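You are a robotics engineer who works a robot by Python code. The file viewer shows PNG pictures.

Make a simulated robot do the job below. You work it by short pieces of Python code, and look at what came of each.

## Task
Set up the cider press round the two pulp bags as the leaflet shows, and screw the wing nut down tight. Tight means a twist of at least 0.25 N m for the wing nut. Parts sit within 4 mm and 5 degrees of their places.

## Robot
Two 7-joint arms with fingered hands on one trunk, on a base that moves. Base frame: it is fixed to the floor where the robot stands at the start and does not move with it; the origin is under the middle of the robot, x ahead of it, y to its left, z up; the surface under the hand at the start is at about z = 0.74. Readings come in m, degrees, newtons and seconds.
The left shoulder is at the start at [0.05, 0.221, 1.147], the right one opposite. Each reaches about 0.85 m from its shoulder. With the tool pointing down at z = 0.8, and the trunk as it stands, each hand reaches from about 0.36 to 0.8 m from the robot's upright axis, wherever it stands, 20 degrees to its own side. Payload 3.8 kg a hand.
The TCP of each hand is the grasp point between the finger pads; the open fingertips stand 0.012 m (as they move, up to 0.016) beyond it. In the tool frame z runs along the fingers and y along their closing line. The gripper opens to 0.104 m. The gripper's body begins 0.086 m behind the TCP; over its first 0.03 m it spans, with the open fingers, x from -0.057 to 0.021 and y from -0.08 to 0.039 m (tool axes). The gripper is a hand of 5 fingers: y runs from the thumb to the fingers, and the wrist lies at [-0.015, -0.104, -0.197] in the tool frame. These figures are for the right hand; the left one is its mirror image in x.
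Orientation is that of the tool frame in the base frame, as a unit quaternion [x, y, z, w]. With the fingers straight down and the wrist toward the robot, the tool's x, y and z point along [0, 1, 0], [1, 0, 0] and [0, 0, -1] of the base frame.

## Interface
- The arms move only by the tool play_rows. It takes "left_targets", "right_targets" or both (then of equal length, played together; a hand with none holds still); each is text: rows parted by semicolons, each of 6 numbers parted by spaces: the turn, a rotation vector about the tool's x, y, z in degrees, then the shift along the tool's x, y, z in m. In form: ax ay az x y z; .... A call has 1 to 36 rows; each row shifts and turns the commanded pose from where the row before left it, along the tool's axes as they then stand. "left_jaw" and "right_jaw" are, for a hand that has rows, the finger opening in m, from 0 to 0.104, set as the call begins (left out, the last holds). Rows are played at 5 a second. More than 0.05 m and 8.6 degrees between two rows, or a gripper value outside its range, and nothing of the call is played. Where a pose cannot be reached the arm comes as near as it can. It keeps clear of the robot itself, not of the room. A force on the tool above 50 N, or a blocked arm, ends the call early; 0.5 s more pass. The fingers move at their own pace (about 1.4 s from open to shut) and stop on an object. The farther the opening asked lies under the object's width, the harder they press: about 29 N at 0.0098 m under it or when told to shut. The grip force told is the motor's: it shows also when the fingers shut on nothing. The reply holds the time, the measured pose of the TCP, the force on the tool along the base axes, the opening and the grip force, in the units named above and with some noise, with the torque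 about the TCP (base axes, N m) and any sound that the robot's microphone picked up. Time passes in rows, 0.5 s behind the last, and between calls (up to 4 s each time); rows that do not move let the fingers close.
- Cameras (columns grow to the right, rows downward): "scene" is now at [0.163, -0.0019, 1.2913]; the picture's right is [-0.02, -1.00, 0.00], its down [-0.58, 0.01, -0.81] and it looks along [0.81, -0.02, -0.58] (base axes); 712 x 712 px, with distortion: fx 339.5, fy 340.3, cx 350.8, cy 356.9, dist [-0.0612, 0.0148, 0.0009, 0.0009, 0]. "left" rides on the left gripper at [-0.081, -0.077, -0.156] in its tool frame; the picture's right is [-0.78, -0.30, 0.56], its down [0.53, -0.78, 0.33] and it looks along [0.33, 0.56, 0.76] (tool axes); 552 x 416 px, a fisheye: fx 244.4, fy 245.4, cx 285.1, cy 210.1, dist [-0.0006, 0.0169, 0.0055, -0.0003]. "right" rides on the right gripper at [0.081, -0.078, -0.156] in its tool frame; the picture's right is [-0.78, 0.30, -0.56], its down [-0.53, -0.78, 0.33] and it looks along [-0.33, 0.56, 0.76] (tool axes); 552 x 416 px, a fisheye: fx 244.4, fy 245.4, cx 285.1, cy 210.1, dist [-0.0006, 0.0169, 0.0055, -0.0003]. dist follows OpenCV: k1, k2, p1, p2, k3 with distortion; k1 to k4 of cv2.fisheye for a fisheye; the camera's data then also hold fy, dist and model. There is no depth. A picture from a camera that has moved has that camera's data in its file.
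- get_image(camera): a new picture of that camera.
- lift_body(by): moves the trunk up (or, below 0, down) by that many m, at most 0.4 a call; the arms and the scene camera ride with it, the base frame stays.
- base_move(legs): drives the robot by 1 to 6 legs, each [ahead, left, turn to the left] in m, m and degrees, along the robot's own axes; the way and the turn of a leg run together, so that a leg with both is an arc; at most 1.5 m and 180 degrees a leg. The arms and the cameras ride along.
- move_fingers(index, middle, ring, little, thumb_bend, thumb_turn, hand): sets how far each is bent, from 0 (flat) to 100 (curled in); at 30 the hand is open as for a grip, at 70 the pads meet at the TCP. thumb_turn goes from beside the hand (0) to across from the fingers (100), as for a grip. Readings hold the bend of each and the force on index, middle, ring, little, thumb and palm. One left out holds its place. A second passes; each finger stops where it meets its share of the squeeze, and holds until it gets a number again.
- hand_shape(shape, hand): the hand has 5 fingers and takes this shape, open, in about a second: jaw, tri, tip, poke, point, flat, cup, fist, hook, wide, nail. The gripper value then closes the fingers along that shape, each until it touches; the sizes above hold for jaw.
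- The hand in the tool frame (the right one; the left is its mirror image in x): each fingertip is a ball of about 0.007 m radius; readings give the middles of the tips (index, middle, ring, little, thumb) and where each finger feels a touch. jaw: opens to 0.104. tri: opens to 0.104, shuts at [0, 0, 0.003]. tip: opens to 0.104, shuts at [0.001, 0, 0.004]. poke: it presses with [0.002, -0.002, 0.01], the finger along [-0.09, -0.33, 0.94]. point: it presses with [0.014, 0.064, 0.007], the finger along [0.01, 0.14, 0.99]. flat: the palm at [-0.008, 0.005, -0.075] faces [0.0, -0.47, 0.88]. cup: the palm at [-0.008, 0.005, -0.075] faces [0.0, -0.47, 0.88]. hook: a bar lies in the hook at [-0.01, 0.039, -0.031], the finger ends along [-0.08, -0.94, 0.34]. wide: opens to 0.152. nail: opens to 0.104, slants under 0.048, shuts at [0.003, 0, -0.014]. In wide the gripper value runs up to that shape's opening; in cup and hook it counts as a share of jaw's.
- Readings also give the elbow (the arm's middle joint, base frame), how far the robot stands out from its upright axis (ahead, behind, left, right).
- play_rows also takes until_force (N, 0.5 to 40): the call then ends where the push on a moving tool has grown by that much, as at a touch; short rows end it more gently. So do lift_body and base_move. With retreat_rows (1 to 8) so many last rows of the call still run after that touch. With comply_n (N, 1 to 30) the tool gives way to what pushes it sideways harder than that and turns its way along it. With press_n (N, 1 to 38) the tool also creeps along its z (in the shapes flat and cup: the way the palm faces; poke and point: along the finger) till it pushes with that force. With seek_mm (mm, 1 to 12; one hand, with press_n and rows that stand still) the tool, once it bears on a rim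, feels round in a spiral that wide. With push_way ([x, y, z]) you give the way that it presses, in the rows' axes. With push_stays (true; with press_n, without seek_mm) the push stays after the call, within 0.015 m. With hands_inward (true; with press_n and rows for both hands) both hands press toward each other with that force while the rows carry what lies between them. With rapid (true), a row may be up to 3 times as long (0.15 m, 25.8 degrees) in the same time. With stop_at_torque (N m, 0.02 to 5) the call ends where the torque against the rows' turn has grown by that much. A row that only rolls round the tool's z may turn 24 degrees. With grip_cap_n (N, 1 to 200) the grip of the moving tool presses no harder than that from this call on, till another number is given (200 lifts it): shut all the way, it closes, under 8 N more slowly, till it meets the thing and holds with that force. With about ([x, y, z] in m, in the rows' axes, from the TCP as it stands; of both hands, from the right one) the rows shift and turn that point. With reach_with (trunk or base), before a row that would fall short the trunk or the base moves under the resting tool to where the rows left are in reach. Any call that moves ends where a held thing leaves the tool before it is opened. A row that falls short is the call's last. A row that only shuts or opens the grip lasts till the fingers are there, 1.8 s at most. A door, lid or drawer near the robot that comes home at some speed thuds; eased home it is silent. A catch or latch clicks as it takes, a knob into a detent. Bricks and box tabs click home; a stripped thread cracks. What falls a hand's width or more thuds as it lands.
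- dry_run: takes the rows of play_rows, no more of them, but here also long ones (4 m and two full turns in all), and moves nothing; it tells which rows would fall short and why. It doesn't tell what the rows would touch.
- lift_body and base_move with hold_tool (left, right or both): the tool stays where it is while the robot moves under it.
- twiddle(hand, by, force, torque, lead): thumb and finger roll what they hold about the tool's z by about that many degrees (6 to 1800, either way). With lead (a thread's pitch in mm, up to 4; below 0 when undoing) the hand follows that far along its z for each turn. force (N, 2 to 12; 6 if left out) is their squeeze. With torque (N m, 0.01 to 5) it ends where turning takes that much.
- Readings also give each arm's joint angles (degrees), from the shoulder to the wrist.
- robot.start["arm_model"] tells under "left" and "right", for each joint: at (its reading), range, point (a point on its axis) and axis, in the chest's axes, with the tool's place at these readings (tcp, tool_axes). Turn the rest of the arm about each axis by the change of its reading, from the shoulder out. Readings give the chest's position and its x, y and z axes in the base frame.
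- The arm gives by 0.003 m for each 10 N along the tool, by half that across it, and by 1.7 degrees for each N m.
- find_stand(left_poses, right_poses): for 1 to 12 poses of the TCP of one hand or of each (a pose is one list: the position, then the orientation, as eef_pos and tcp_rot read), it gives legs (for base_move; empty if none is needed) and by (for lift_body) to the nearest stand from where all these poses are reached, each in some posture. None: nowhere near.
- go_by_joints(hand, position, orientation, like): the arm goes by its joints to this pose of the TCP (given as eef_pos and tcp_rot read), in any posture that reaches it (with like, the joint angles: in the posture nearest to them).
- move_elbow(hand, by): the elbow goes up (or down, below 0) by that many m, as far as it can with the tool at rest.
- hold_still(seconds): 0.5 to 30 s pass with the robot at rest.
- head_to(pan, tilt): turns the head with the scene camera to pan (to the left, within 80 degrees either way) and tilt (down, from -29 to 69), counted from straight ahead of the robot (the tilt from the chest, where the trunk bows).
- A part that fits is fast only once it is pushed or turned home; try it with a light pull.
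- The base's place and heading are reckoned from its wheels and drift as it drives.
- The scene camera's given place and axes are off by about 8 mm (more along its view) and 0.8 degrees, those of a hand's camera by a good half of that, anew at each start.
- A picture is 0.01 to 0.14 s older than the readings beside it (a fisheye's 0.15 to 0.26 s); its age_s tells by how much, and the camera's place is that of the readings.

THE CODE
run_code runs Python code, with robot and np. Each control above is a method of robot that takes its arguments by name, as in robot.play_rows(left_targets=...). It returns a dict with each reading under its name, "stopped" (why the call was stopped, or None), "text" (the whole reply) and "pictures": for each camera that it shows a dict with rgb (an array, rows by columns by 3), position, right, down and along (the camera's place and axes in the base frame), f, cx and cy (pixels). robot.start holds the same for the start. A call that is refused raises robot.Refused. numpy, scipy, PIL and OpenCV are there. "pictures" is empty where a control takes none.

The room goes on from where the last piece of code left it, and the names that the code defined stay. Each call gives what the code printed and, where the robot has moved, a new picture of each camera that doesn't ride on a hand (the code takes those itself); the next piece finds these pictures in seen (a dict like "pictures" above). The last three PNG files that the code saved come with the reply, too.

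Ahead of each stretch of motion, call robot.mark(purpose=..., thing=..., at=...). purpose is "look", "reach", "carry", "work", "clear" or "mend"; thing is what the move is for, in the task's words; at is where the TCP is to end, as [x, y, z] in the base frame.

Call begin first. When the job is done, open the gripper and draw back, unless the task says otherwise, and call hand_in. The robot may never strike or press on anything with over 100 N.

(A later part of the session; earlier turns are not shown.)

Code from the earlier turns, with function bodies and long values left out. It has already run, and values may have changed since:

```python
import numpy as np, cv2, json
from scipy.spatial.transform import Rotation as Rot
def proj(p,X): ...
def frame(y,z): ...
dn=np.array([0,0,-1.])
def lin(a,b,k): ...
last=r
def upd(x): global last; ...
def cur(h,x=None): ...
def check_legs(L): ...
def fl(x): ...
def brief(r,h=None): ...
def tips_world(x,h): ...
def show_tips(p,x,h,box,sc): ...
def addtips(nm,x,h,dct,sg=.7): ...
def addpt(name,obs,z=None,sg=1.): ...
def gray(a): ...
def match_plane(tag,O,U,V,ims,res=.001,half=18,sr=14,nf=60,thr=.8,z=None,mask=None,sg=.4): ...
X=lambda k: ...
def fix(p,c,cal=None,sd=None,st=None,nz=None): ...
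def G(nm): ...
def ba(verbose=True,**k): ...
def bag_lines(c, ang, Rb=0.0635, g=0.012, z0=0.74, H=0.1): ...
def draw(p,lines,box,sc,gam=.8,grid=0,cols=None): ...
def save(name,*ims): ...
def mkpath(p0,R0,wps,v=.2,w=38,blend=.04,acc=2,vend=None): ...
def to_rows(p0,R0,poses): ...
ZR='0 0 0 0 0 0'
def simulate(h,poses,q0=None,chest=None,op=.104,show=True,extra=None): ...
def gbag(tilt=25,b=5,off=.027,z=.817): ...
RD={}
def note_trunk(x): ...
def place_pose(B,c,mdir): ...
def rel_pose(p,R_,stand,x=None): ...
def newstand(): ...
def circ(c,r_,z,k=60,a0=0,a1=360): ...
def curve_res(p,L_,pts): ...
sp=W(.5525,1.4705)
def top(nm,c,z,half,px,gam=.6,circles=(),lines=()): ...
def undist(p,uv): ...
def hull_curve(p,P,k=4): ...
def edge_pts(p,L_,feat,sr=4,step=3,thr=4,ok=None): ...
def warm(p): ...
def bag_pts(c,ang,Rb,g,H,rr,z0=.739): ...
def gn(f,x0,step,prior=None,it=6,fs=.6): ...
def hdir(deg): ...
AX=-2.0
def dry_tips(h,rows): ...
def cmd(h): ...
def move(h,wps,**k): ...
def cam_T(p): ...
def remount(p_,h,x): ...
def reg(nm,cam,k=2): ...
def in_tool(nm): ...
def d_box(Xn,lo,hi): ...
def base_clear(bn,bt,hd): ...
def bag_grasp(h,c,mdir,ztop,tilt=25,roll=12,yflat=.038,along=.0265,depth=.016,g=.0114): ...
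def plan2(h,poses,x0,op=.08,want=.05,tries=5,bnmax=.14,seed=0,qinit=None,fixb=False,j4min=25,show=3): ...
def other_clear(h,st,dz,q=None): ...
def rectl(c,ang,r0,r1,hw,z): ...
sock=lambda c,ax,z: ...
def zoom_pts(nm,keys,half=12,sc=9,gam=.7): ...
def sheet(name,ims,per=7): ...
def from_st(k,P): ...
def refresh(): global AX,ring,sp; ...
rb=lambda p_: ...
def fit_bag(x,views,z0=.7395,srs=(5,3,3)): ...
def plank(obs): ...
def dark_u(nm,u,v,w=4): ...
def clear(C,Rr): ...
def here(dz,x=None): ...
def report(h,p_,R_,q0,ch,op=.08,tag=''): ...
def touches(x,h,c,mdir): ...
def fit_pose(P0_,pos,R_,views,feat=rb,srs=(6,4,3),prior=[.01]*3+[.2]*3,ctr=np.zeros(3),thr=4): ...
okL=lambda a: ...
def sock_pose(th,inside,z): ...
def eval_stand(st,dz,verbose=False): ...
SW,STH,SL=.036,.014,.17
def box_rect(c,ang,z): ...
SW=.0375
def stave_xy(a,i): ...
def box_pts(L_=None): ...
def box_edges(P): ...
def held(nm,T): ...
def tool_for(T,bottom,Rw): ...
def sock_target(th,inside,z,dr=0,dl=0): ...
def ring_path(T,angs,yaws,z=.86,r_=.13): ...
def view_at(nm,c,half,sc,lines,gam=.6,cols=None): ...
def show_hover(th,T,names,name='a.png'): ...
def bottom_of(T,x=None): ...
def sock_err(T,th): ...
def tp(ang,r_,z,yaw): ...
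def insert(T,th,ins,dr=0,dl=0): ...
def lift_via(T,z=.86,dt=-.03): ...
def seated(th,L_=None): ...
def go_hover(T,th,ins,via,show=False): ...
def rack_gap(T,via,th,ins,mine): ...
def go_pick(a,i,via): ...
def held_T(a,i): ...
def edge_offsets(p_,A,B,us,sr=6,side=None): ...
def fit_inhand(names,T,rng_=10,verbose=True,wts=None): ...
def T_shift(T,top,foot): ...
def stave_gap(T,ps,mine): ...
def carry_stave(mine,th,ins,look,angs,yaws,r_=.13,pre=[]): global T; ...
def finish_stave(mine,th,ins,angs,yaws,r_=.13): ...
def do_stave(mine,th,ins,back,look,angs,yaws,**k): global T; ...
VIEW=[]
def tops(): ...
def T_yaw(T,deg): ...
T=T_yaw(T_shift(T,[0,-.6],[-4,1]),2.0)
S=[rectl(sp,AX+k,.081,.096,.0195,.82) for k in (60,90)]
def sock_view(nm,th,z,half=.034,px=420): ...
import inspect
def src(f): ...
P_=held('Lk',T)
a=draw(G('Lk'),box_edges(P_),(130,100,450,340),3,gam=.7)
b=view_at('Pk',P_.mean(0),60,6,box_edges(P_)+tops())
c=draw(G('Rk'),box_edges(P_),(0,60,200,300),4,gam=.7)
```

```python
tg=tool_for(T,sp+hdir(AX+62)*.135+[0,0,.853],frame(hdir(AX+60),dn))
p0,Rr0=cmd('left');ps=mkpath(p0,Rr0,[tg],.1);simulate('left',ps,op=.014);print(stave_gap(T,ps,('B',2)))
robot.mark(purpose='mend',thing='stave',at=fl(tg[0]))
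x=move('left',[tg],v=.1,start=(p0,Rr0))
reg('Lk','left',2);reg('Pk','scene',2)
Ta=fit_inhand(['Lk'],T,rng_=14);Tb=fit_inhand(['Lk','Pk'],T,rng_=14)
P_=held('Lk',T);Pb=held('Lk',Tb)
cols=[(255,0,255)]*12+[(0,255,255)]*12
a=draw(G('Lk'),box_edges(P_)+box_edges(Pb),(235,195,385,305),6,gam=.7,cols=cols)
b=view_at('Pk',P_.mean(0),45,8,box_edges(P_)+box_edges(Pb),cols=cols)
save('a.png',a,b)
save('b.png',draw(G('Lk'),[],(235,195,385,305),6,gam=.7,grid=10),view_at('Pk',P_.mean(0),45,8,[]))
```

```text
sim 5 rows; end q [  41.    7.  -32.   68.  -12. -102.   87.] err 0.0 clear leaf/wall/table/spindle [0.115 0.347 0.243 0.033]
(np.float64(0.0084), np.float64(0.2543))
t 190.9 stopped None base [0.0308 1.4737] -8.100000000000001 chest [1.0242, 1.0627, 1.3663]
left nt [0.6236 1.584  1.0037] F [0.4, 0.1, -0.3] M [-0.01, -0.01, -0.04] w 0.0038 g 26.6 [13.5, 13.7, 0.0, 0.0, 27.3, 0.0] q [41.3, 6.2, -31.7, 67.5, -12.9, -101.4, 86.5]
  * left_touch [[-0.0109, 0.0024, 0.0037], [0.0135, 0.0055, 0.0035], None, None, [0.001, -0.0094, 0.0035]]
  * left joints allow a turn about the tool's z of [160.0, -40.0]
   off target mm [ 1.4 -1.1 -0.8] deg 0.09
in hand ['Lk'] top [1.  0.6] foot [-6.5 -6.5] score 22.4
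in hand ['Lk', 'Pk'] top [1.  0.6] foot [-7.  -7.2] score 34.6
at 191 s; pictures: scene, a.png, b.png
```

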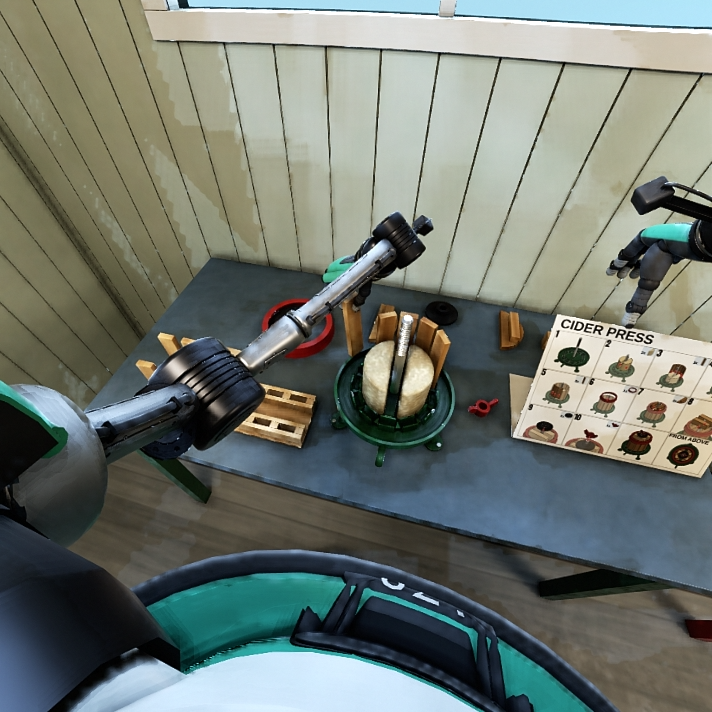

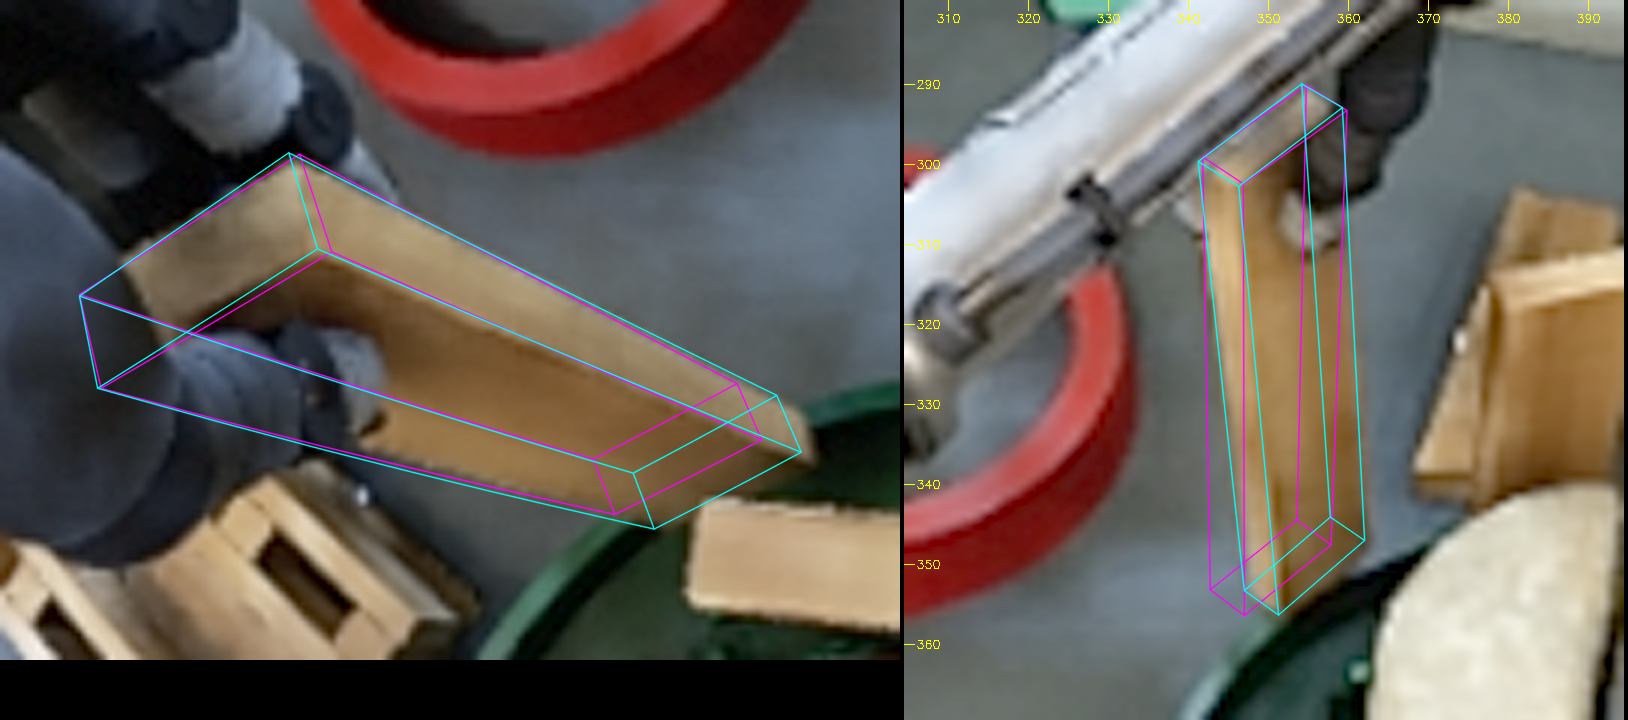

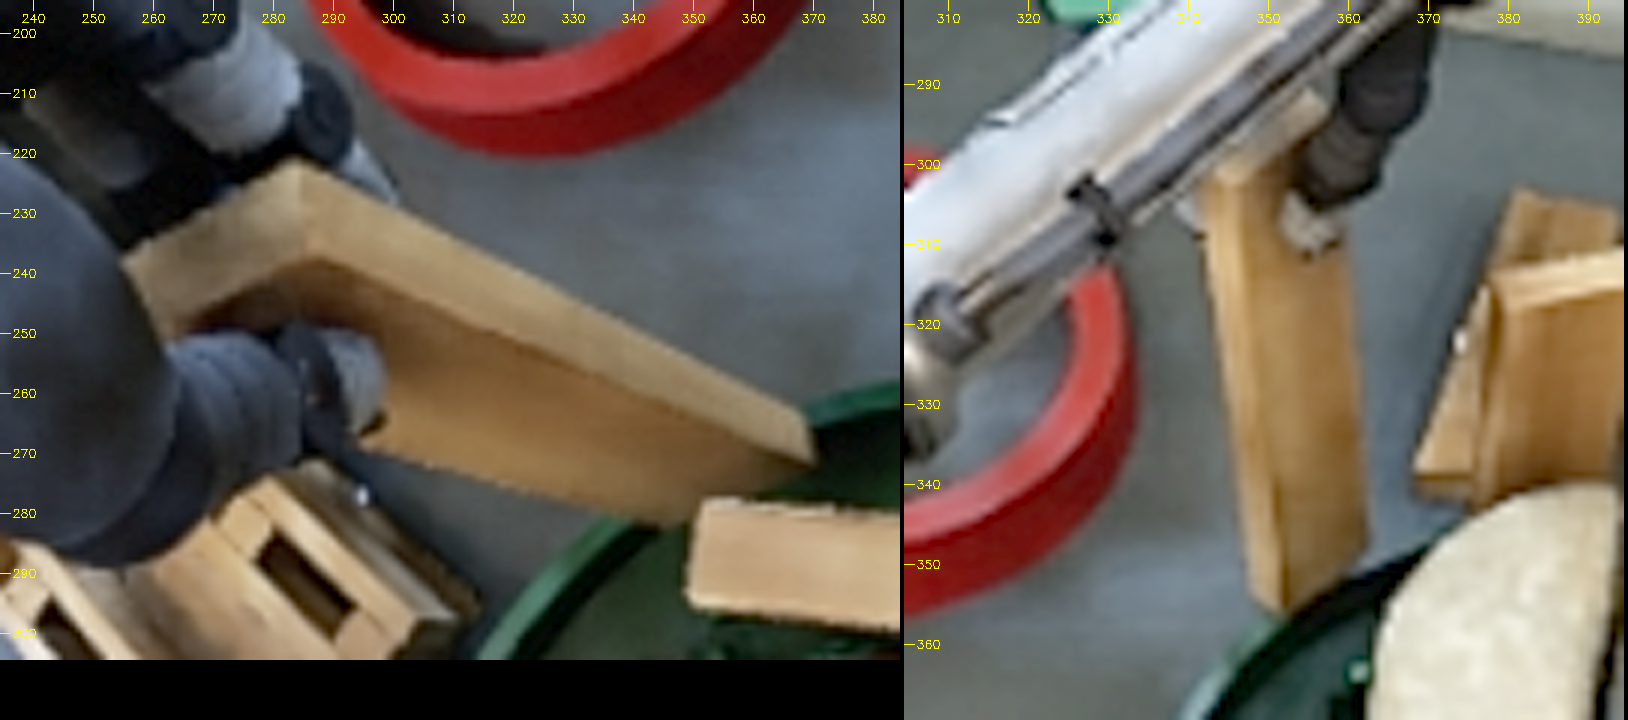

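```python
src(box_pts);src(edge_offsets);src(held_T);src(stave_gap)
print(proj(G('Lk'),held('Lk',Tb)).round(1));print(proj(G('Pk'),held('Pk',Tb)).round(1))
print(last['left_fingertips'],last['left_touch'],last['left_bend'])
```

```text
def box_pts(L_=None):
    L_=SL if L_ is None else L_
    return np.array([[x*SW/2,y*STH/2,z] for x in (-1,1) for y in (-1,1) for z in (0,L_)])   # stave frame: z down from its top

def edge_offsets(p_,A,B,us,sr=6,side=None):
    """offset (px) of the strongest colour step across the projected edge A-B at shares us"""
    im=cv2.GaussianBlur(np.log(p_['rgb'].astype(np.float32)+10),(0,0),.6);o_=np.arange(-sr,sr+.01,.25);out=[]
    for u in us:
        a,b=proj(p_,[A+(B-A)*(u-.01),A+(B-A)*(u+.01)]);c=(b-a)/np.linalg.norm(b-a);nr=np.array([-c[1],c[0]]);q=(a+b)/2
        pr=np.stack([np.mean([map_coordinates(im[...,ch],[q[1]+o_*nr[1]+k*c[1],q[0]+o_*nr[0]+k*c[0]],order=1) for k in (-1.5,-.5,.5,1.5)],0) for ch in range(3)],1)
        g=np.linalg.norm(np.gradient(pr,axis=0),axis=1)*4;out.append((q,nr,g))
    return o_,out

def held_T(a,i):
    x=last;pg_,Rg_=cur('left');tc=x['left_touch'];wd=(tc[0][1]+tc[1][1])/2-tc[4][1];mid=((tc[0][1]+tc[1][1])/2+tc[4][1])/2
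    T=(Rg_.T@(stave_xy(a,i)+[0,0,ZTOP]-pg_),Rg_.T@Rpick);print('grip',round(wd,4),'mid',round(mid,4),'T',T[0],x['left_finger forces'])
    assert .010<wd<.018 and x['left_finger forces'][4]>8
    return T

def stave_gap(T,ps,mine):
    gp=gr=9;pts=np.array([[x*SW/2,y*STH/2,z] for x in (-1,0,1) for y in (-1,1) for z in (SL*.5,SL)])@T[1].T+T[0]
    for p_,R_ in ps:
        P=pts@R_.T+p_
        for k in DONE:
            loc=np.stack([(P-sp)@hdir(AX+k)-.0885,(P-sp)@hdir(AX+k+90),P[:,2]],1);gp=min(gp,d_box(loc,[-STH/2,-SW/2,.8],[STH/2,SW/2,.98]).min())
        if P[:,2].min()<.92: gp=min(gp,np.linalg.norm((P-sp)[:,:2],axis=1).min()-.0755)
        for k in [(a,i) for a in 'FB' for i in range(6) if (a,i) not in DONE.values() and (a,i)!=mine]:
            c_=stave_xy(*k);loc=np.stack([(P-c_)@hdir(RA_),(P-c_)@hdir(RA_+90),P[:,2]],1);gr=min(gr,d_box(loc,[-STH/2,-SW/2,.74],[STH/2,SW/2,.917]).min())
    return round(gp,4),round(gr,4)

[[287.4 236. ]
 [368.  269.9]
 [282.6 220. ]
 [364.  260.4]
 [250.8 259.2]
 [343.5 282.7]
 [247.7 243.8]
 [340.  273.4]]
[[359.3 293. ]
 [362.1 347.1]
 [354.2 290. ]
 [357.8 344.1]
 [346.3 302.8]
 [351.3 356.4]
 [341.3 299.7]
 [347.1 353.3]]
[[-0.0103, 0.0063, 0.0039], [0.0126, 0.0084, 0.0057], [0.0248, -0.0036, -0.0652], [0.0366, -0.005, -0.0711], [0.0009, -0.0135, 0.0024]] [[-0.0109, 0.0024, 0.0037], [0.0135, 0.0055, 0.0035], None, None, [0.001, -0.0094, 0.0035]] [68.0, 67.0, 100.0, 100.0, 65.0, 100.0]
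at 191 s; pictures: none, as the robot has not moved
```

```python
def T_mod(T,z):
    """z: top x,y,z shift (mm), foot x,y shift (mm), yaw (deg)"""
    return (T[0]+np.array(z[:3])/1e3,Rot.from_rotvec([-(z[4]-z[1])/1e3/SL,(z[3]-z[0])/1e3/SL,0]).as_matrix()@T[1]@Rot.from_euler('z',z[5],degrees=True).as_matrix())
def touch_yaw(x=None):
    tc=(last if x is None else x)['left_touch'];return np.degrees(np.arctan2(tc[1][1]-tc[0][1],tc[1][0]-tc[0][0]))
def yaw_of(T): return np.degrees(np.arctan2(T[1][1,0],T[1][0,0]))
obs={'Lk':{0:(286,237.5),1:(370.3,271.8),2:(285,221.5),3:(368.3,262.3),5:(346.5,282.3)},'Pk':{1:(362.3,347.5),5:(352,356.5),7:(348,353.5),6:(342,300.3),4:(346.3,302.5),2:(355,290.6)}}
def f(z):
    T_=T_mod(Tb,z);o=[]
    for nm,d in obs.items():
        uv=proj(G(nm),held(nm,T_));o+=[uv[k]-v for k,v in d.items()]
    return np.concatenate(o)
z,e=gn(f,np.zeros(6),[.3]*6);Tc=T_mod(Tb,z);print(z.round(1),e.round(1),Tc,yaw_of(Tc),touch_yaw())
def fit6(names,T,pri=(1.5,1.5,1.5,6,6,3),verbose=True,sr=5,seed=0):
    p_t,R_t=cur('left',RD[names[0]]);Pf=lambda T_:(box_pts()@T_[1].T+T_[0])@R_t.T+p_t;P=Pf(T);dP=[Pf(T_mod(T,np.eye(6)[k]))-P for k in range(6)];items=[]
    for nm in names:
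        p_=G(nm);cam=T[1].T@(R_t.T@(p_['position']-p_t)-T[0]);vis=lambda ax,sg:cam[ax]*sg>(SW/2+.01 if ax==0 else STH/2+.01)
        idx=lambda sx,sy,k:(4 if sx>0 else 0)+(2 if sy>0 else 0)+k
        ed=[]
        for sx in (-1,1):
            for sy in (-1,1):
                if vis(0,sx) or vis(1,sy): ed.append((idx(sx,sy,0),idx(sx,sy,1),np.linspace(.22,.96,16),1 if vis(0,sx)!=vis(1,sy) else .6))
        for sy in (-1,1):
            if vis(1,sy): ed.append((idx(-1,sy,1),idx(1,sy,1),np.linspace(.15,.85,8),1.5))
        for sx in (-1,1):
            if vis(0,sx): ed.append((idx(sx,-1,1),idx(sx,1,1),np.linspace(.3,.7,3),1.5))
        if nm[0]=='L': ed+=[(0,2,np.linspace(.25,.75,4),1),(2,6,np.linspace(.1,.6,6),1),(0,4,np.linspace(.1,.6,6),1)]
        for i,j,us,w_ in ed:
            o_,L_=edge_offsets(p_,P[i],P[j],us,sr=sr)
            for u,l in zip(us,L_):
                Xp=P[i]+(P[j]-P[i])*u;uv=proj(p_,[Xp]+[Xp+d[i]*(1-u)+d[j]*u for d in dP])
                items.append(((uv[1:]-uv[0])@l[1],np.minimum(l[2],.25)**.7*w_*(1 if nm[0]=='L' else .6)))
    J=np.array([i[0] for i in items]);G_=np.array([i[1] for i in items]);ii=np.arange(len(J));pri=np.array(pri,float)
    def score(Z):
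        k=np.clip((Z@J.T+sr)*4,0,8*sr-.001);k0=k.astype(int);fr=k-k0
        return (G_[ii,k0]*(1-fr)+G_[ii,k0+1]*fr).sum(1)-.3*((Z/pri)**2).sum(1)
    rng=np.random.default_rng(seed);Z=rng.normal(0,1,(20000,6))*pri*.6;sg=pri*.25
    for k in range(7):
        S=score(Z);Z=Z[np.argsort(-S)[:200]];best=Z[0];sb=S.max();Z=np.vstack([Z,np.repeat(Z,30,0)+rng.normal(0,1,(6000,6))*sg]);sg=sg*.6
    Tn=T_mod(T,best)
    if verbose: print('fit6',names,'top',best[:3].round(1),'foot',best[3:5].round(1),'dyaw',best[5].round(1),'yaw',yaw_of(Tn).round(1),'score',sb.round(1))
    return Tn
Td=fit6(['Lk'],Tc);Te=fit6(['Lk','Pk'],Tc)
for T_ in (T,Tb,Tc,Td,Te): print(T_[0].round(4),(T_[0]+T_[1]@[0,0,SL]).round(4),yaw_of(T_).round(1))
Pb=held('Lk',Te)
save('a.png',draw(G('Lk'),box_edges(Pb),(235,195,385,305),6,gam=.7),view_at('Pk',P_.mean(0),45,8,box_edges(Pb)))
```

```text
[-0.6 -0.2  1.4 -2.2 -2.4  3.5] [ 2.9  0.4  0.1 -0.1  0.  -0.2 -1.3 -0.4 -1.1  0.6  1.3  0.1  0.2  0.   0.2 -0.2 -0.7 -0.5 -0.2  0.6  0.  -0.1] (array([ 0.0013, -0.0022, -0.0172]), array([[ 0.9934, -0.0988, -0.0583],
       [ 0.095 ,  0.9934, -0.0637],
       [ 0.0642,  0.0577,  0.9963]])) 5.465223902672646 7.2405901296450095
fit6 ['Lk'] top [ 0.8  0.6 -0.6] foot [-0.6 -0.1] dyaw 0.8 yaw 6.2 score 26.5
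fit6 ['Lk', 'Pk'] top [ 1.   0.8 -0.2] foot [-0.2  0.1] dyaw 0.8 yaw 6.2 score 39.5
[ 0.0009 -0.0026 -0.0185] [ 0.0006 -0.0034  0.1515] 2.1
[ 0.0019 -0.0019 -0.0185] [-0.0064 -0.0106  0.1511] 2.0
[ 0.0013 -0.0022 -0.0172] [-0.0086 -0.013   0.1522] 5.5
[ 0.0021 -0.0016 -0.0177] [-0.0092 -0.0131  0.1515] 6.2
[ 0.0023 -0.0013 -0.0173] [-0.0087 -0.0129  0.1519] 6.2
at 191 s; pictures: a.png
```

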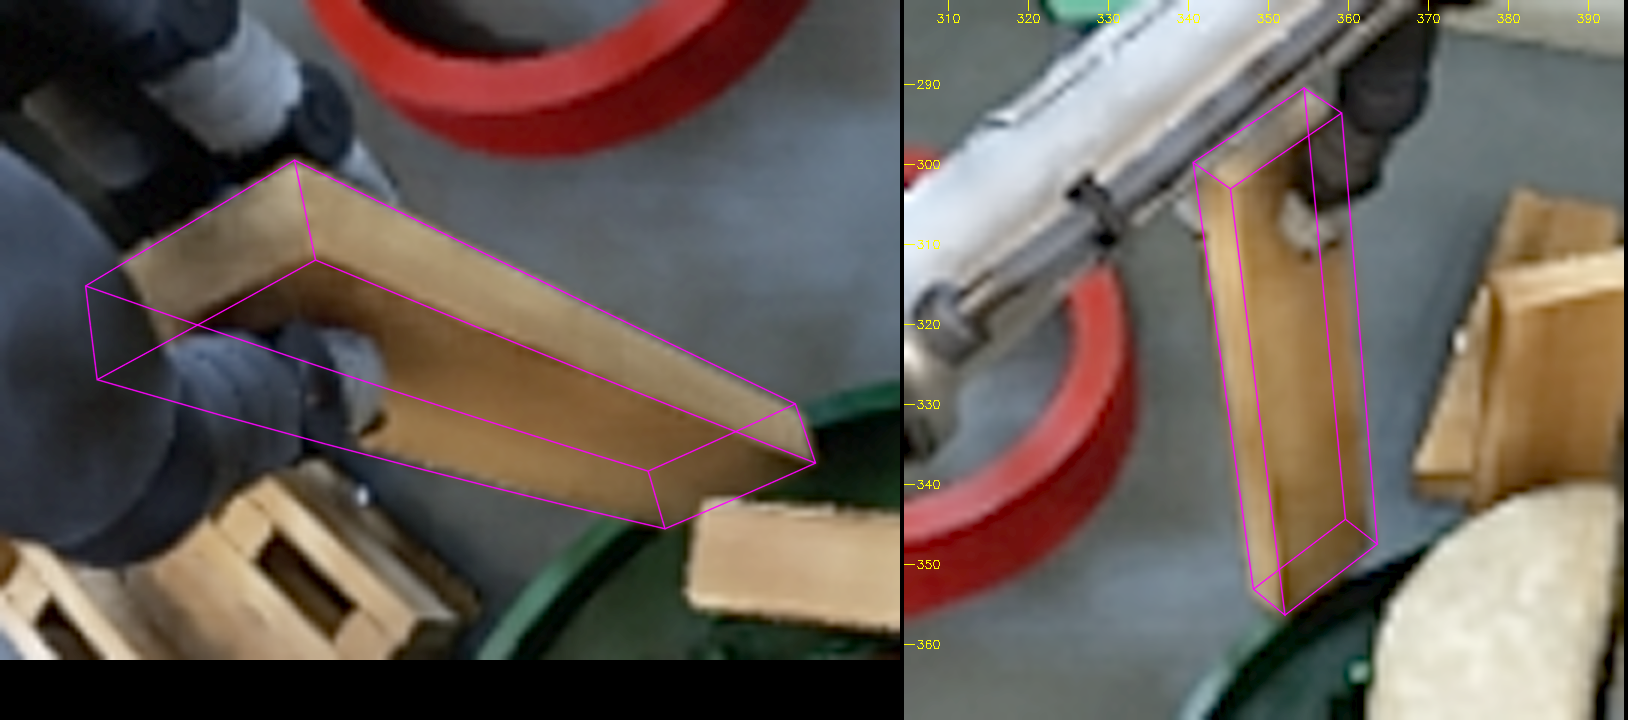

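```python
T=Te
tg=tool_for(T,*sock_target(60,'thumb',.841));mid=tool_for(T,sp+hdir(AX+62)*.11+[0,0,.85],frame(hdir(AX+60),dn))
p0,Rr0=cmd('left');ps=mkpath(p0,Rr0,[mid,tg],.08);simulate('left',ps,op=.014);print(stave_gap(T,ps,('B',2)))
robot.mark(purpose='carry',thing='stave',at=fl(tg[0]-[0,0,.032]))
x=move('left',[mid,tg],v=.08,start=(p0,Rr0))
print(sock_err(T,60),touch_yaw())
reg('Lk','left',2);reg('Pk','scene',2)
P_=held('Lk',T)
save('a.png',draw(G('Lk'),box_edges(P_),(235,195,385,305),6,gam=.7),view_at('Pk',P_.mean(0),45,8,box_edges(P_)))
```

```text
sim 6 rows; end q [  44.   -1.  -36.   58.  -18. -106.   93.] err 0.0 clear leaf/wall/table/spindle [0.115 0.346 0.243 0.023]
(np.float64(0.006), np.float64(0.2606))
t 192.4 stopped None base [0.0307 1.4738] -8.100000000000001 chest [1.0243, 1.0628, 1.3663]
left nt [0.6018 1.5432 0.995 ] F [-0.4, 0.1, -0.4] M [-0.02, 0.03, 0.02] w 0.0049 g 26.4 [13.7, 12.2, 0.1, 0.0, 25.8, 0.1] q [44.2, -1.5, -35.4, 58.4, -18.0, -106.2, 92.6]
  * left_touch [[-0.0051, 0.0039, 0.0041], [0.0145, 0.0026, 0.0045], None, None, [0.0025, -0.0099, 0.0033]]
  * left joints allow a turn about the tool's z of [170.0, -30.0]
   off target mm [ 0.6 -0.1  1.3] deg 0.28
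[0.0002 0.0002 0.8423] -3.794672268315776
at 192 s; pictures: scene, a.png
```

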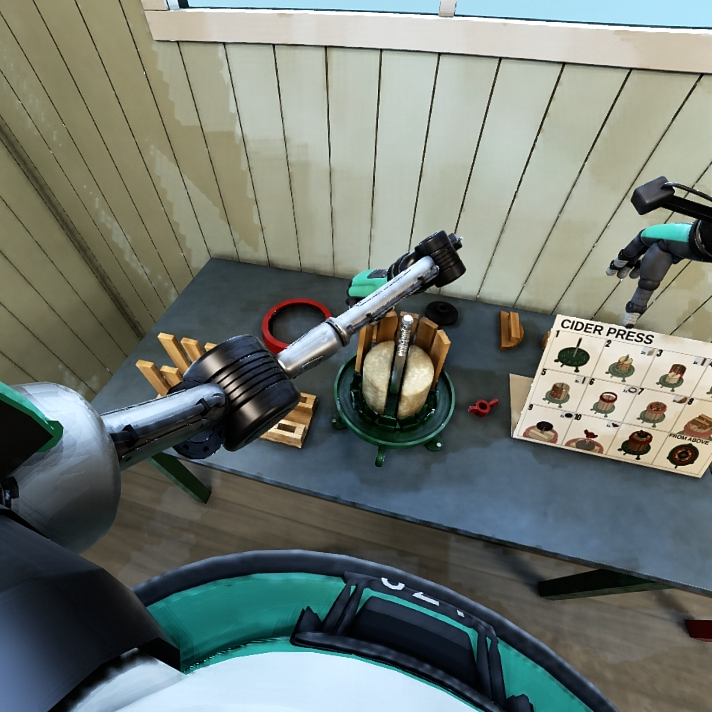

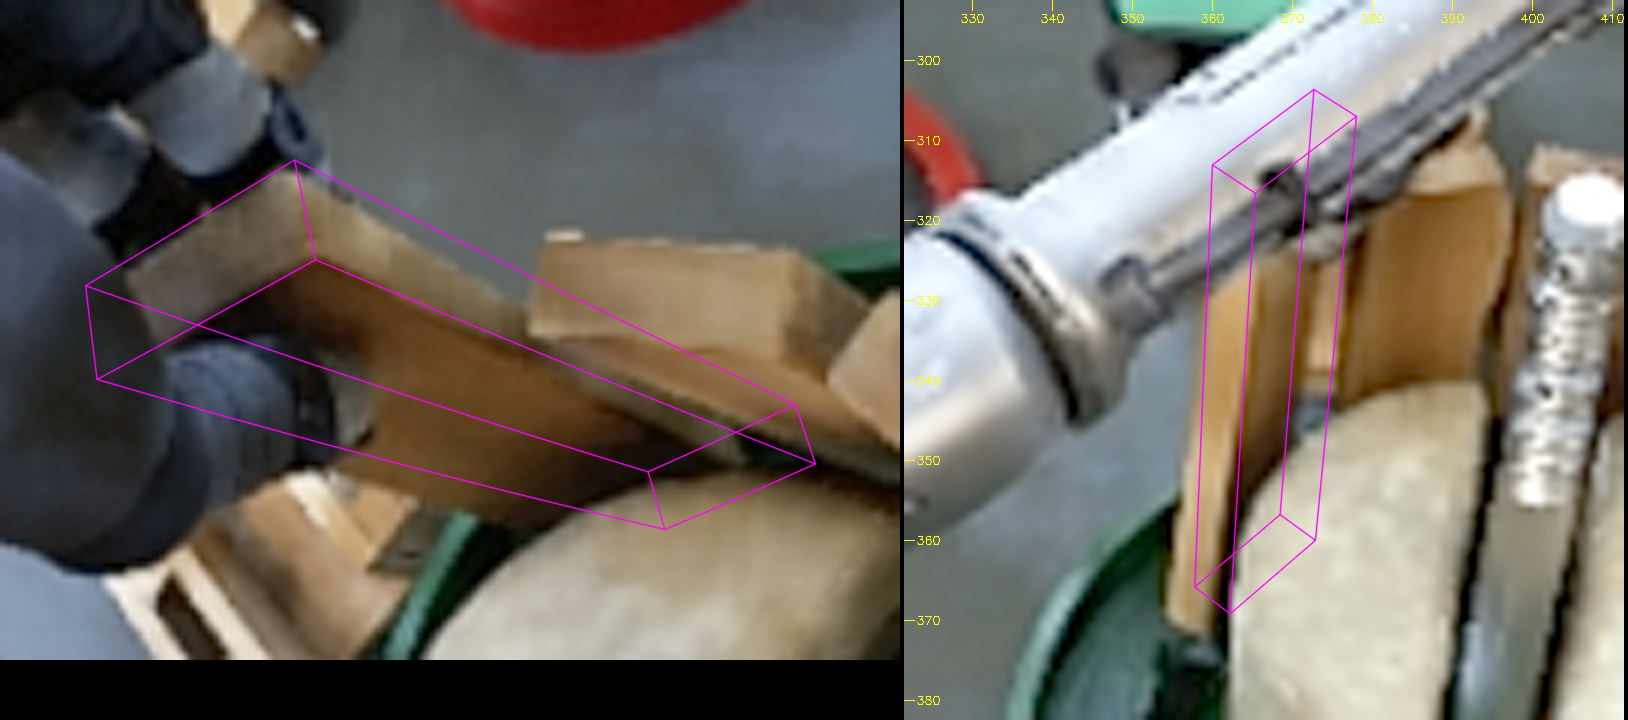

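```python
ims=[]
for k in range(4):
    x=upd(robot.hold_still(seconds=.5))
    print(x['time_s'],x['left_bend'],x['left_finger forces'],[a for i,a in enumerate(x['left_touch']) if i in (0,1,4)],x['left_contact_force'])
    reg('Lk','left',1);ims.append(draw(G('Lk'),box_edges(held('Lk',T)),(235,195,385,305),4,gam=.7))
sheet('a.png',ims,2)
```

```text
192.9 [69.0, 69.0, 100.0, 100.0, 64.0, 100.0] [13.8, 12.2, 0.1, 0.0, 25.8, 0.1] [[-0.0044, 0.0033, 0.0043], [0.0137, 0.0035, 0.0039], [0.0025, -0.0098, 0.0028]] [-0.9, 0.0, -0.5]
193.4 [69.0, 69.0, 100.0, 100.0, 64.0, 100.0] [13.1, 13.6, 0.1, 0.1, 26.8, 0.0] [[-0.0083, 0.0035, 0.0042], [0.0141, 0.0048, 0.0043], [0.0028, -0.0115, 0.0029]] [0.8, 0.5, -0.2]
193.9 [71.0, 66.0, 100.0, 100.0, 64.0, 100.0] [9.4, 15.7, 0.0, 0.0, 24.8, 0.1] [[-0.0091, -0.0012, 0.0019], [0.0109, 0.0075, 0.0051], [0.0051, -0.01, 0.0016]] [0.8, 0.2, 0.0]
194.4 [71.0, 66.0, 100.0, 100.0, 64.0, 100.0] [10.5, 13.8, 0.0, 0.0, 24.1, 0.0] [[-0.0085, -0.0009, 0.0036], [0.0103, 0.006, 0.0054], [0.0048, -0.0092, 0.002]] [-0.1, 0.2, -0.3]
at 194 s; pictures: scene, a.png
```

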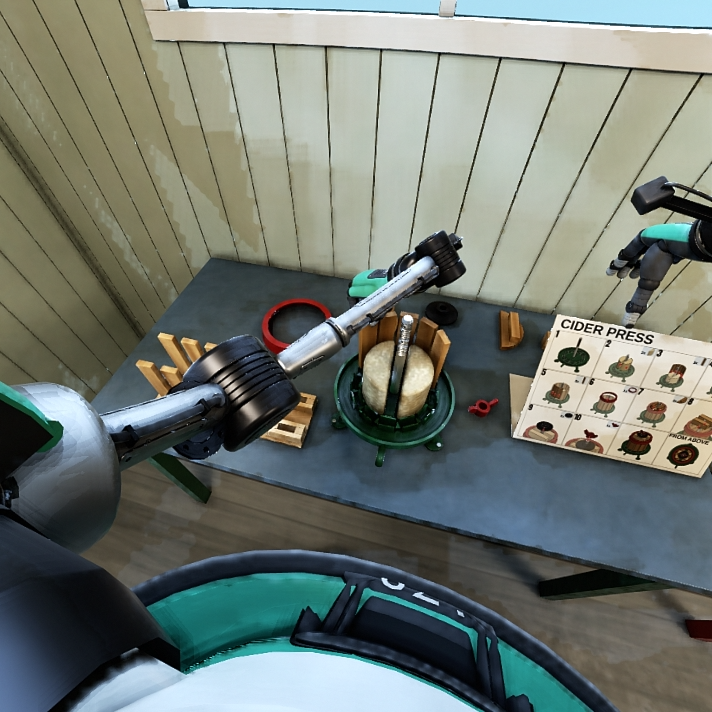

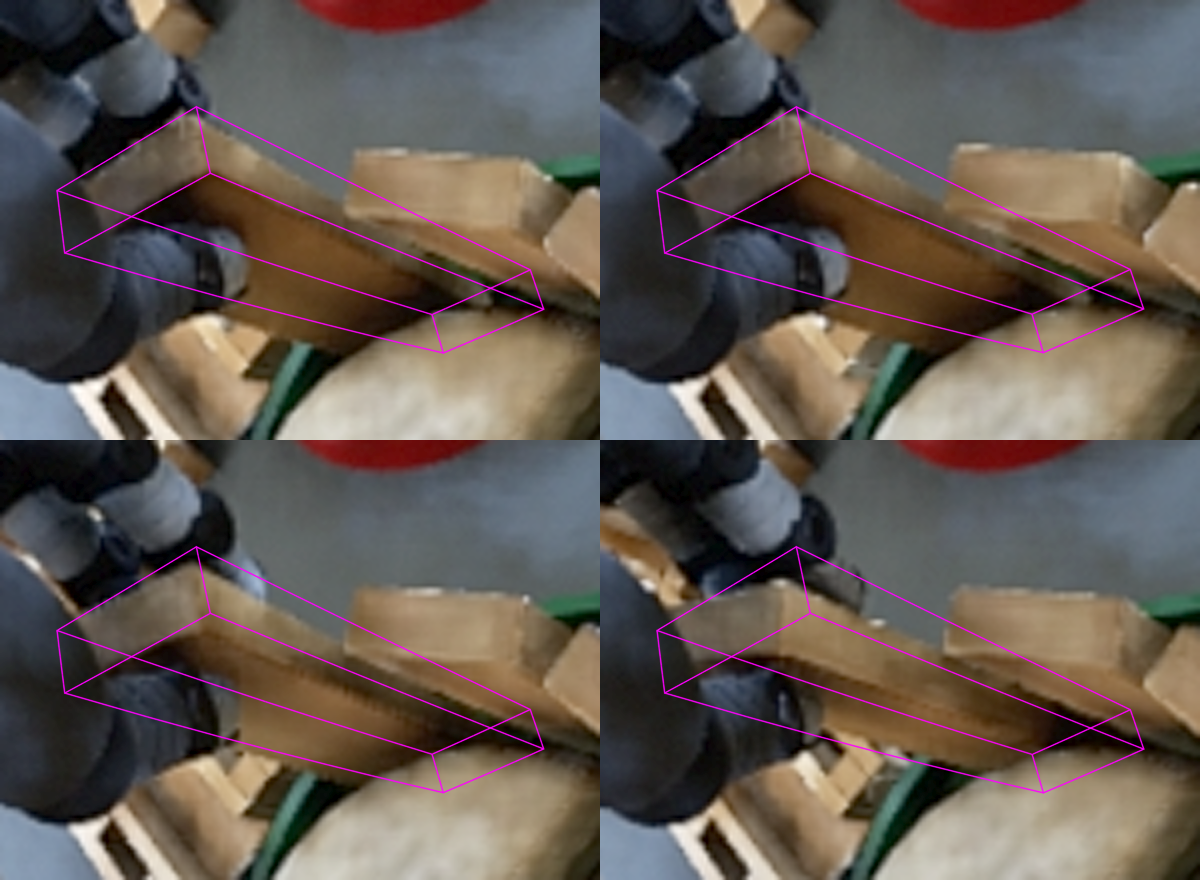

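```python
robot.mark(purpose='mend',thing='stave',at=fl(cur('left')[0]))
def show(x): print(x['time_s'],x['left_bend'],x['left_finger forces'],[a for i,a in enumerate(x['left_touch']) if i in (0,1,4)],x['left_contact_force'])
x=upd(robot.play_rows(left_targets=ZR,grip_cap_n=12));show(x)
ims=[]
for k in range(2):
    x=upd(robot.hold_still(seconds=.5));show(x)
    reg('Lk','left',1);ims.append(draw(G('Lk'),box_edges(held('Lk',T)),(235,195,385,305),5,gam=.7))
sheet('a.png',ims,2)
```

```text
195.2 [68.0, 68.0, 100.0, 100.0, 64.0, 100.0] [9.0, 6.7, 0.0, 0.0, 15.6, 0.0] [[-0.0095, 0.0033, 0.0041], [0.0086, 0.0048, 0.0042], [0.001, -0.0107, 0.0027]] [0.7, 0.7, -1.1]
195.7 [68.0, 68.0, 100.0, 100.0, 65.0, 100.0] [8.5, 5.4, 0.0, 0.0, 13.9, 0.0] [[-0.0097, 0.0046, 0.0037], [0.0076, 0.0041, 0.004], [0.0003, -0.01, 0.0029]] [0.2, -0.8, -0.1]
196.2 [68.0, 68.0, 100.0, 100.0, 65.0, 100.0] [7.2, 5.0, 0.1, 0.1, 12.3, 0.1] [[-0.0087, 0.0028, 0.0041], [0.0086, 0.0034, 0.0041], [0.0, -0.0103, 0.0026]] [0.2, -0.1, -0.4]
at 196 s; pictures: scene, a.png
```

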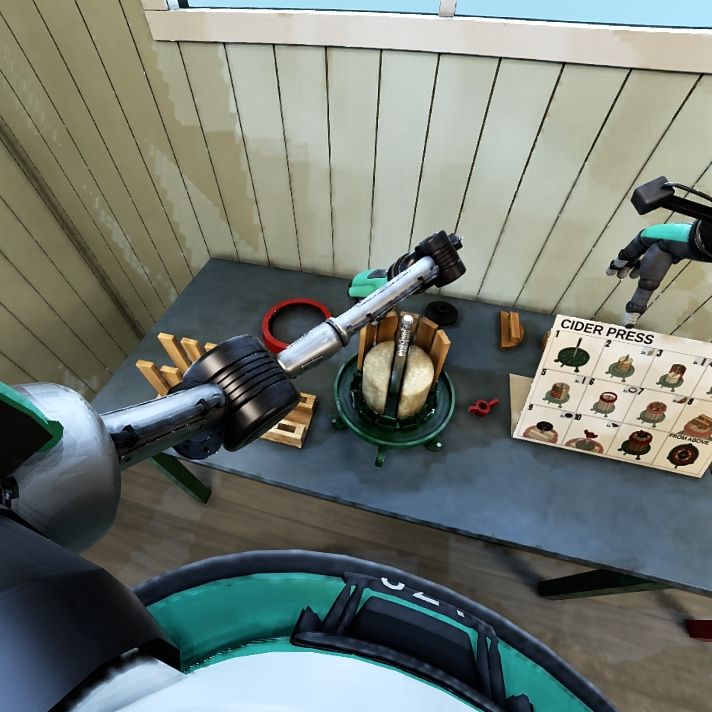

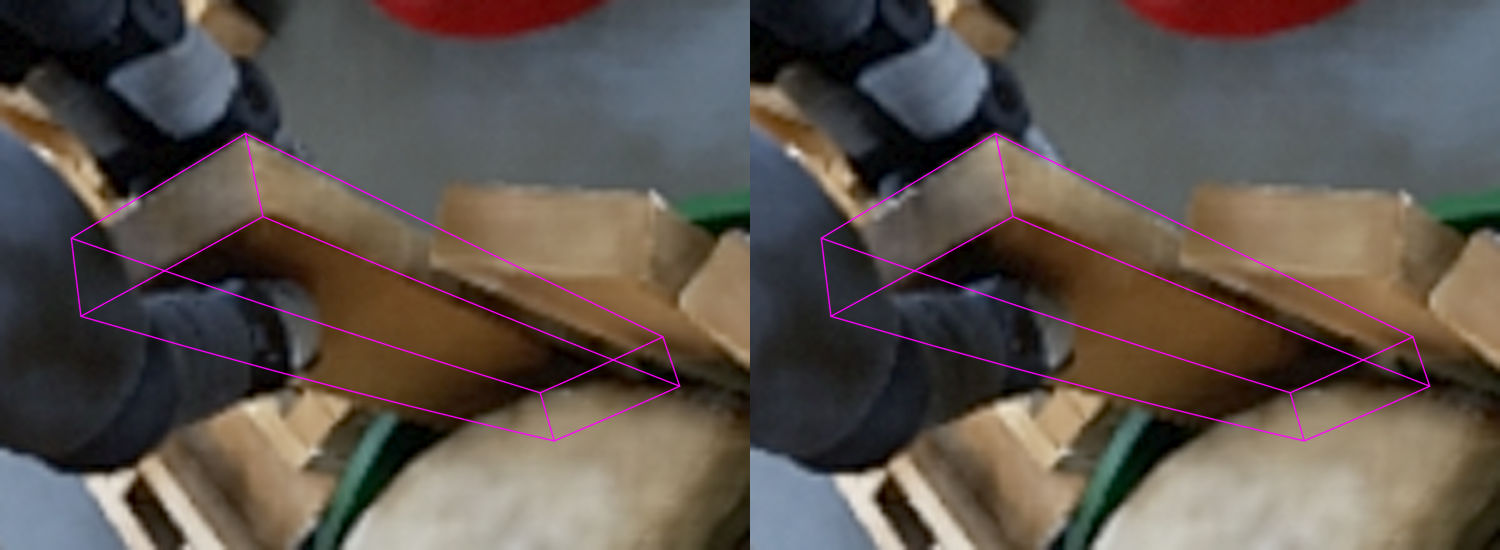

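```python
reg('Lk','left',2);reg('Pk','scene',3);reg('Rk','right',2)
T0_=T_mod(T,[0,0,0,10,2,-4])
Ta=fit_inhand(['Lk','Pk'],T0_,rng_=10)
Tb=fit6(['Lk','Pk'],Ta,pri=(1.5,1.5,1.5,3,3,2))
for T_ in (T,T0_,Ta,Tb): print(T_[0].round(4),(T_[0]+T_[1]@[0,0,SL]).round(4),yaw_of(T_).round(1),sock_err(T_,60))
P_=held('Lk',Tb)
save('a.png',draw(G('Lk'),box_edges(P_),(235,195,385,305),6,gam=.5),view_at('Pk',P_.mean(0),45,8,box_edges(P_)))
save('b.png',draw(G('Lk'),[],(235,195,385,305),6,gam=.5,grid=10),view_at('Pk',P_.mean(0),45,8,[]))
```

```text
in hand ['Lk', 'Pk'] top [0.  0.8] foot [ 9.  10.5] score 30.9
fit6 ['Lk', 'Pk'] top [0.9 0.2 1. ] foot [-1.5 -0.7] dyaw -0.8 yaw 1.4 score 31.6
[ 0.0023 -0.0013 -0.0173] [-0.0087 -0.0129  0.1519] 6.2 [0.0005 0.0002 0.8412]
[ 0.0023 -0.0013 -0.0173] [ 0.0012 -0.0109  0.1524] 2.2 [0.0014 0.0103 0.8416]
[ 0.0023 -0.0005 -0.0173] [ 0.0102 -0.0004  0.1525] 2.2 [0.0108 0.0204 0.8428]
[ 0.0033 -0.0002 -0.0164] [ 0.0088 -0.0011  0.1535] 1.4 [0.0104 0.0189 0.8416]
at 196 s; pictures: a.png, b.png
```

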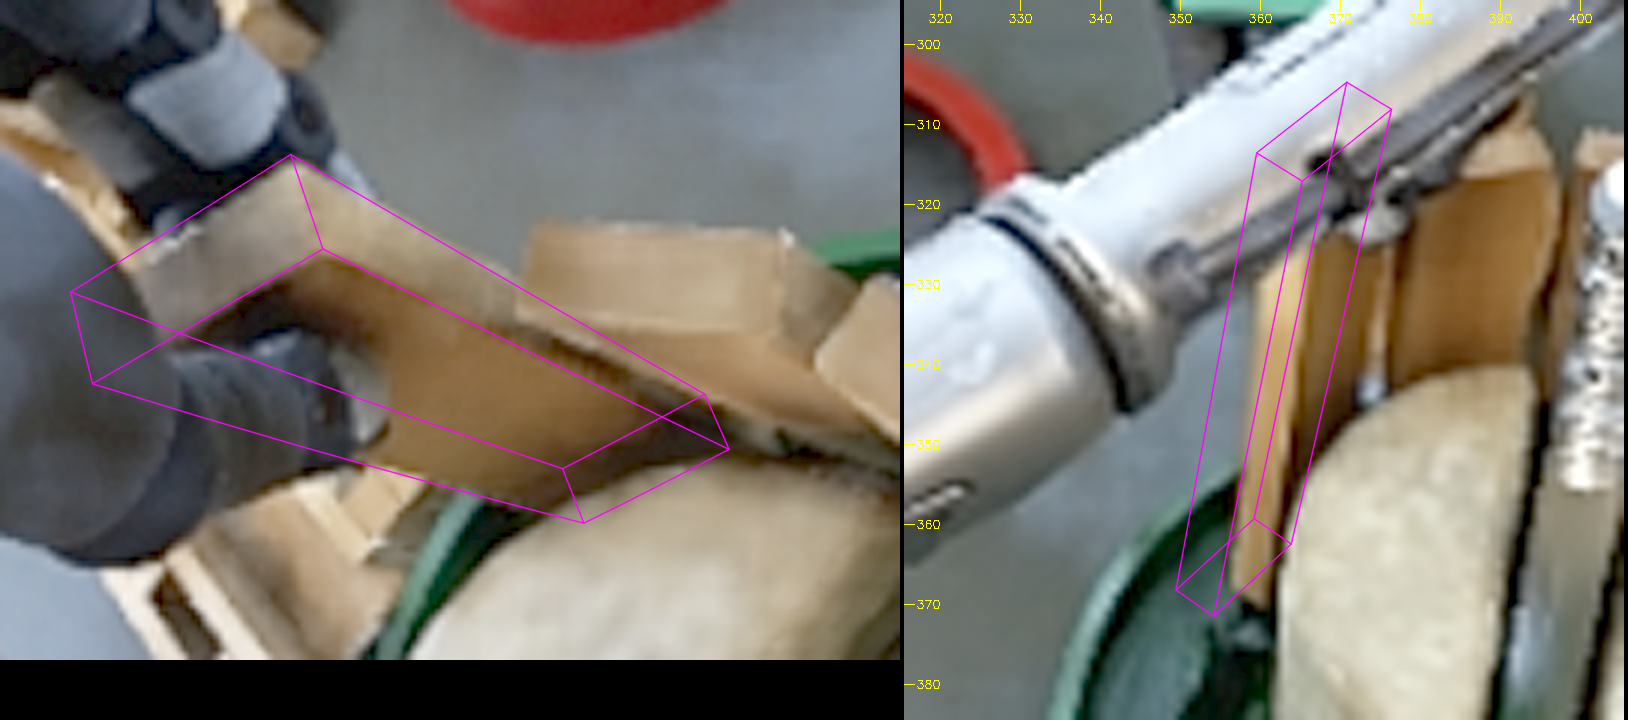

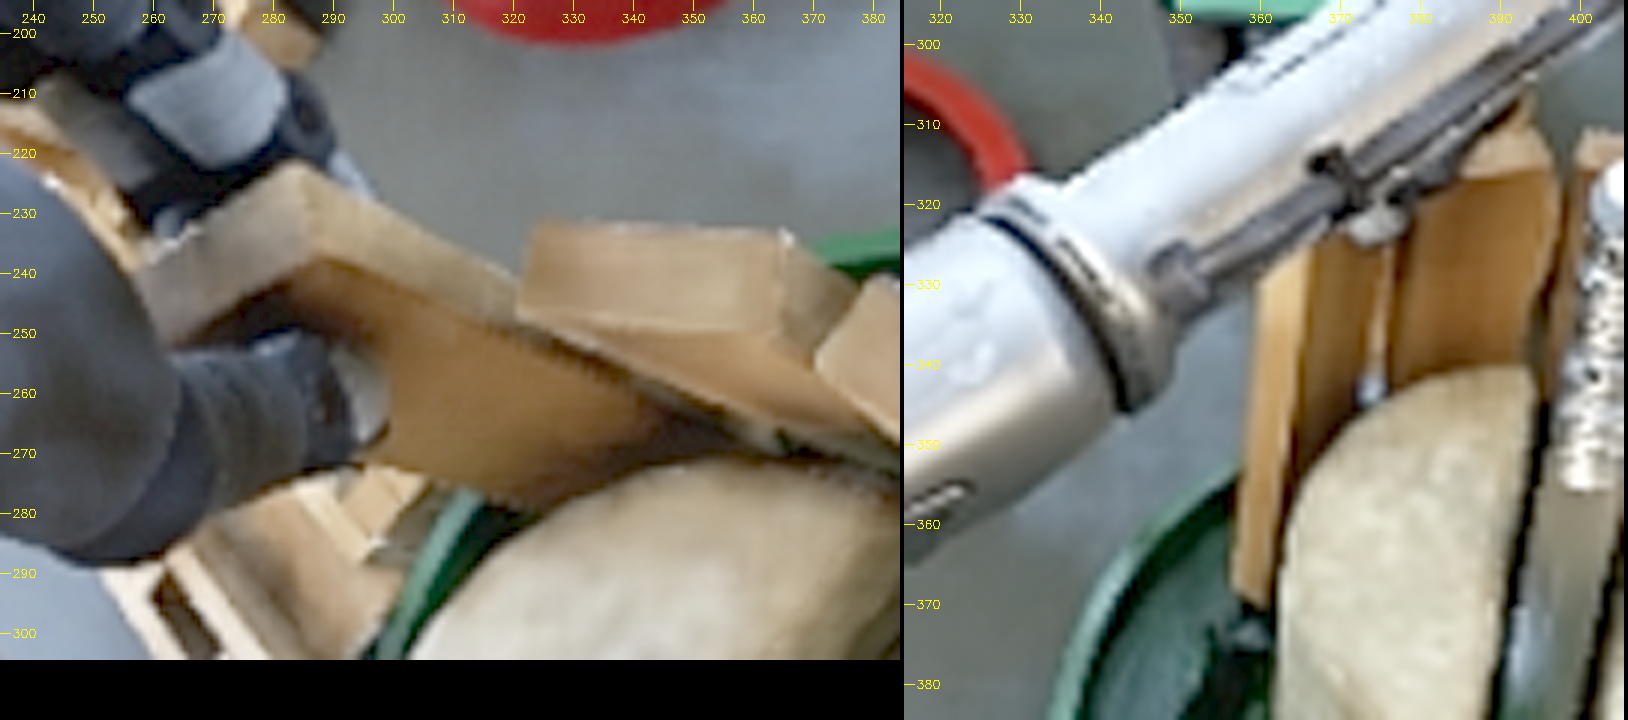

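```python
obs={'Lk':{0:(286.3,237),2:(284.5,221.5)},'Pk':{7:(356.3,367.7),5:(361.3,370.5)}}
eds={'Lk':{(4,5):[(297,271.8),(321,279.8)],(0,1):[(320,250.5),(345,262)],(2,3):[(318,240.5)],(2,6):[(268,231.7)],(0,4):[(266,249.5)]},'Pk':{(6,7):[(359.7,331)],(4,5):[(365.6,330)],(0,1):[(373.7,331),(372.3,342)]}}
def f(z):
    T_=T_mod(T0_,z);o=[]
    for nm,d in obs.items():
        P=held(nm,T_);uv=proj(G(nm),P);o+=[uv[k]-v for k,v in d.items()]
        for (i,j),q in eds[nm].items(): o.append(curve_res(G(nm),np.array(lin(P[i],P[j],12)),np.array(q)))
    return np.r_[np.concatenate(o),z[2]/1.5,z[5]/3]
z,e=gn(f,np.zeros(6),[.3]*6);Tc=T_mod(T0_,z);print(z.round(1),e.round(1))
Td=fit6(['Lk','Pk'],Tc,pri=(1,1,1,1.2,1.2,1.5),sr=3)
for T_ in (Tc,Td): print(T_[0].round(4),(T_[0]+T_[1]@[0,0,SL]).round(4),yaw_of(T_).round(1),sock_err(T_,60))
P_=held('Lk',Tc)
save('a.png',draw(G('Lk'),box_edges(P_),(235,195,385,305),6,gam=.5),view_at('Pk',P_.mean(0),45,8,box_edges(P_)+tops()))
save('b.png',draw(G('Rk'),box_edges(P_)+tops(),(0,100,100,220),7,gam=.6))
```

```text
[ 1.3 -0.8 -0.  -5.  -0.5 -2.1] [ 0.2 -0.  -3.1 -0.1 -1.9  0.2 -0.9 -0.   0.6 -0.5  1.1  0.  -0.1 -0.1  0.2 -0.6 -0.6  0.6  0.6 -0.  -0.7]
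fit6 ['Lk', 'Pk'] top [-0.1  0.4 -0.7] foot [-0.5  0.5] dyaw -0.0 yaw 0.1 score 32.3
[ 0.0037 -0.0021 -0.0174] [-0.0037 -0.0114  0.1522] 0.1 [0.0015 0.0054 0.8414]
[ 0.0036 -0.0017 -0.0181] [-0.0043 -0.0109  0.1515] 0.1 [0.002  0.0048 0.8421]
at 196 s; pictures: a.png, b.png
```

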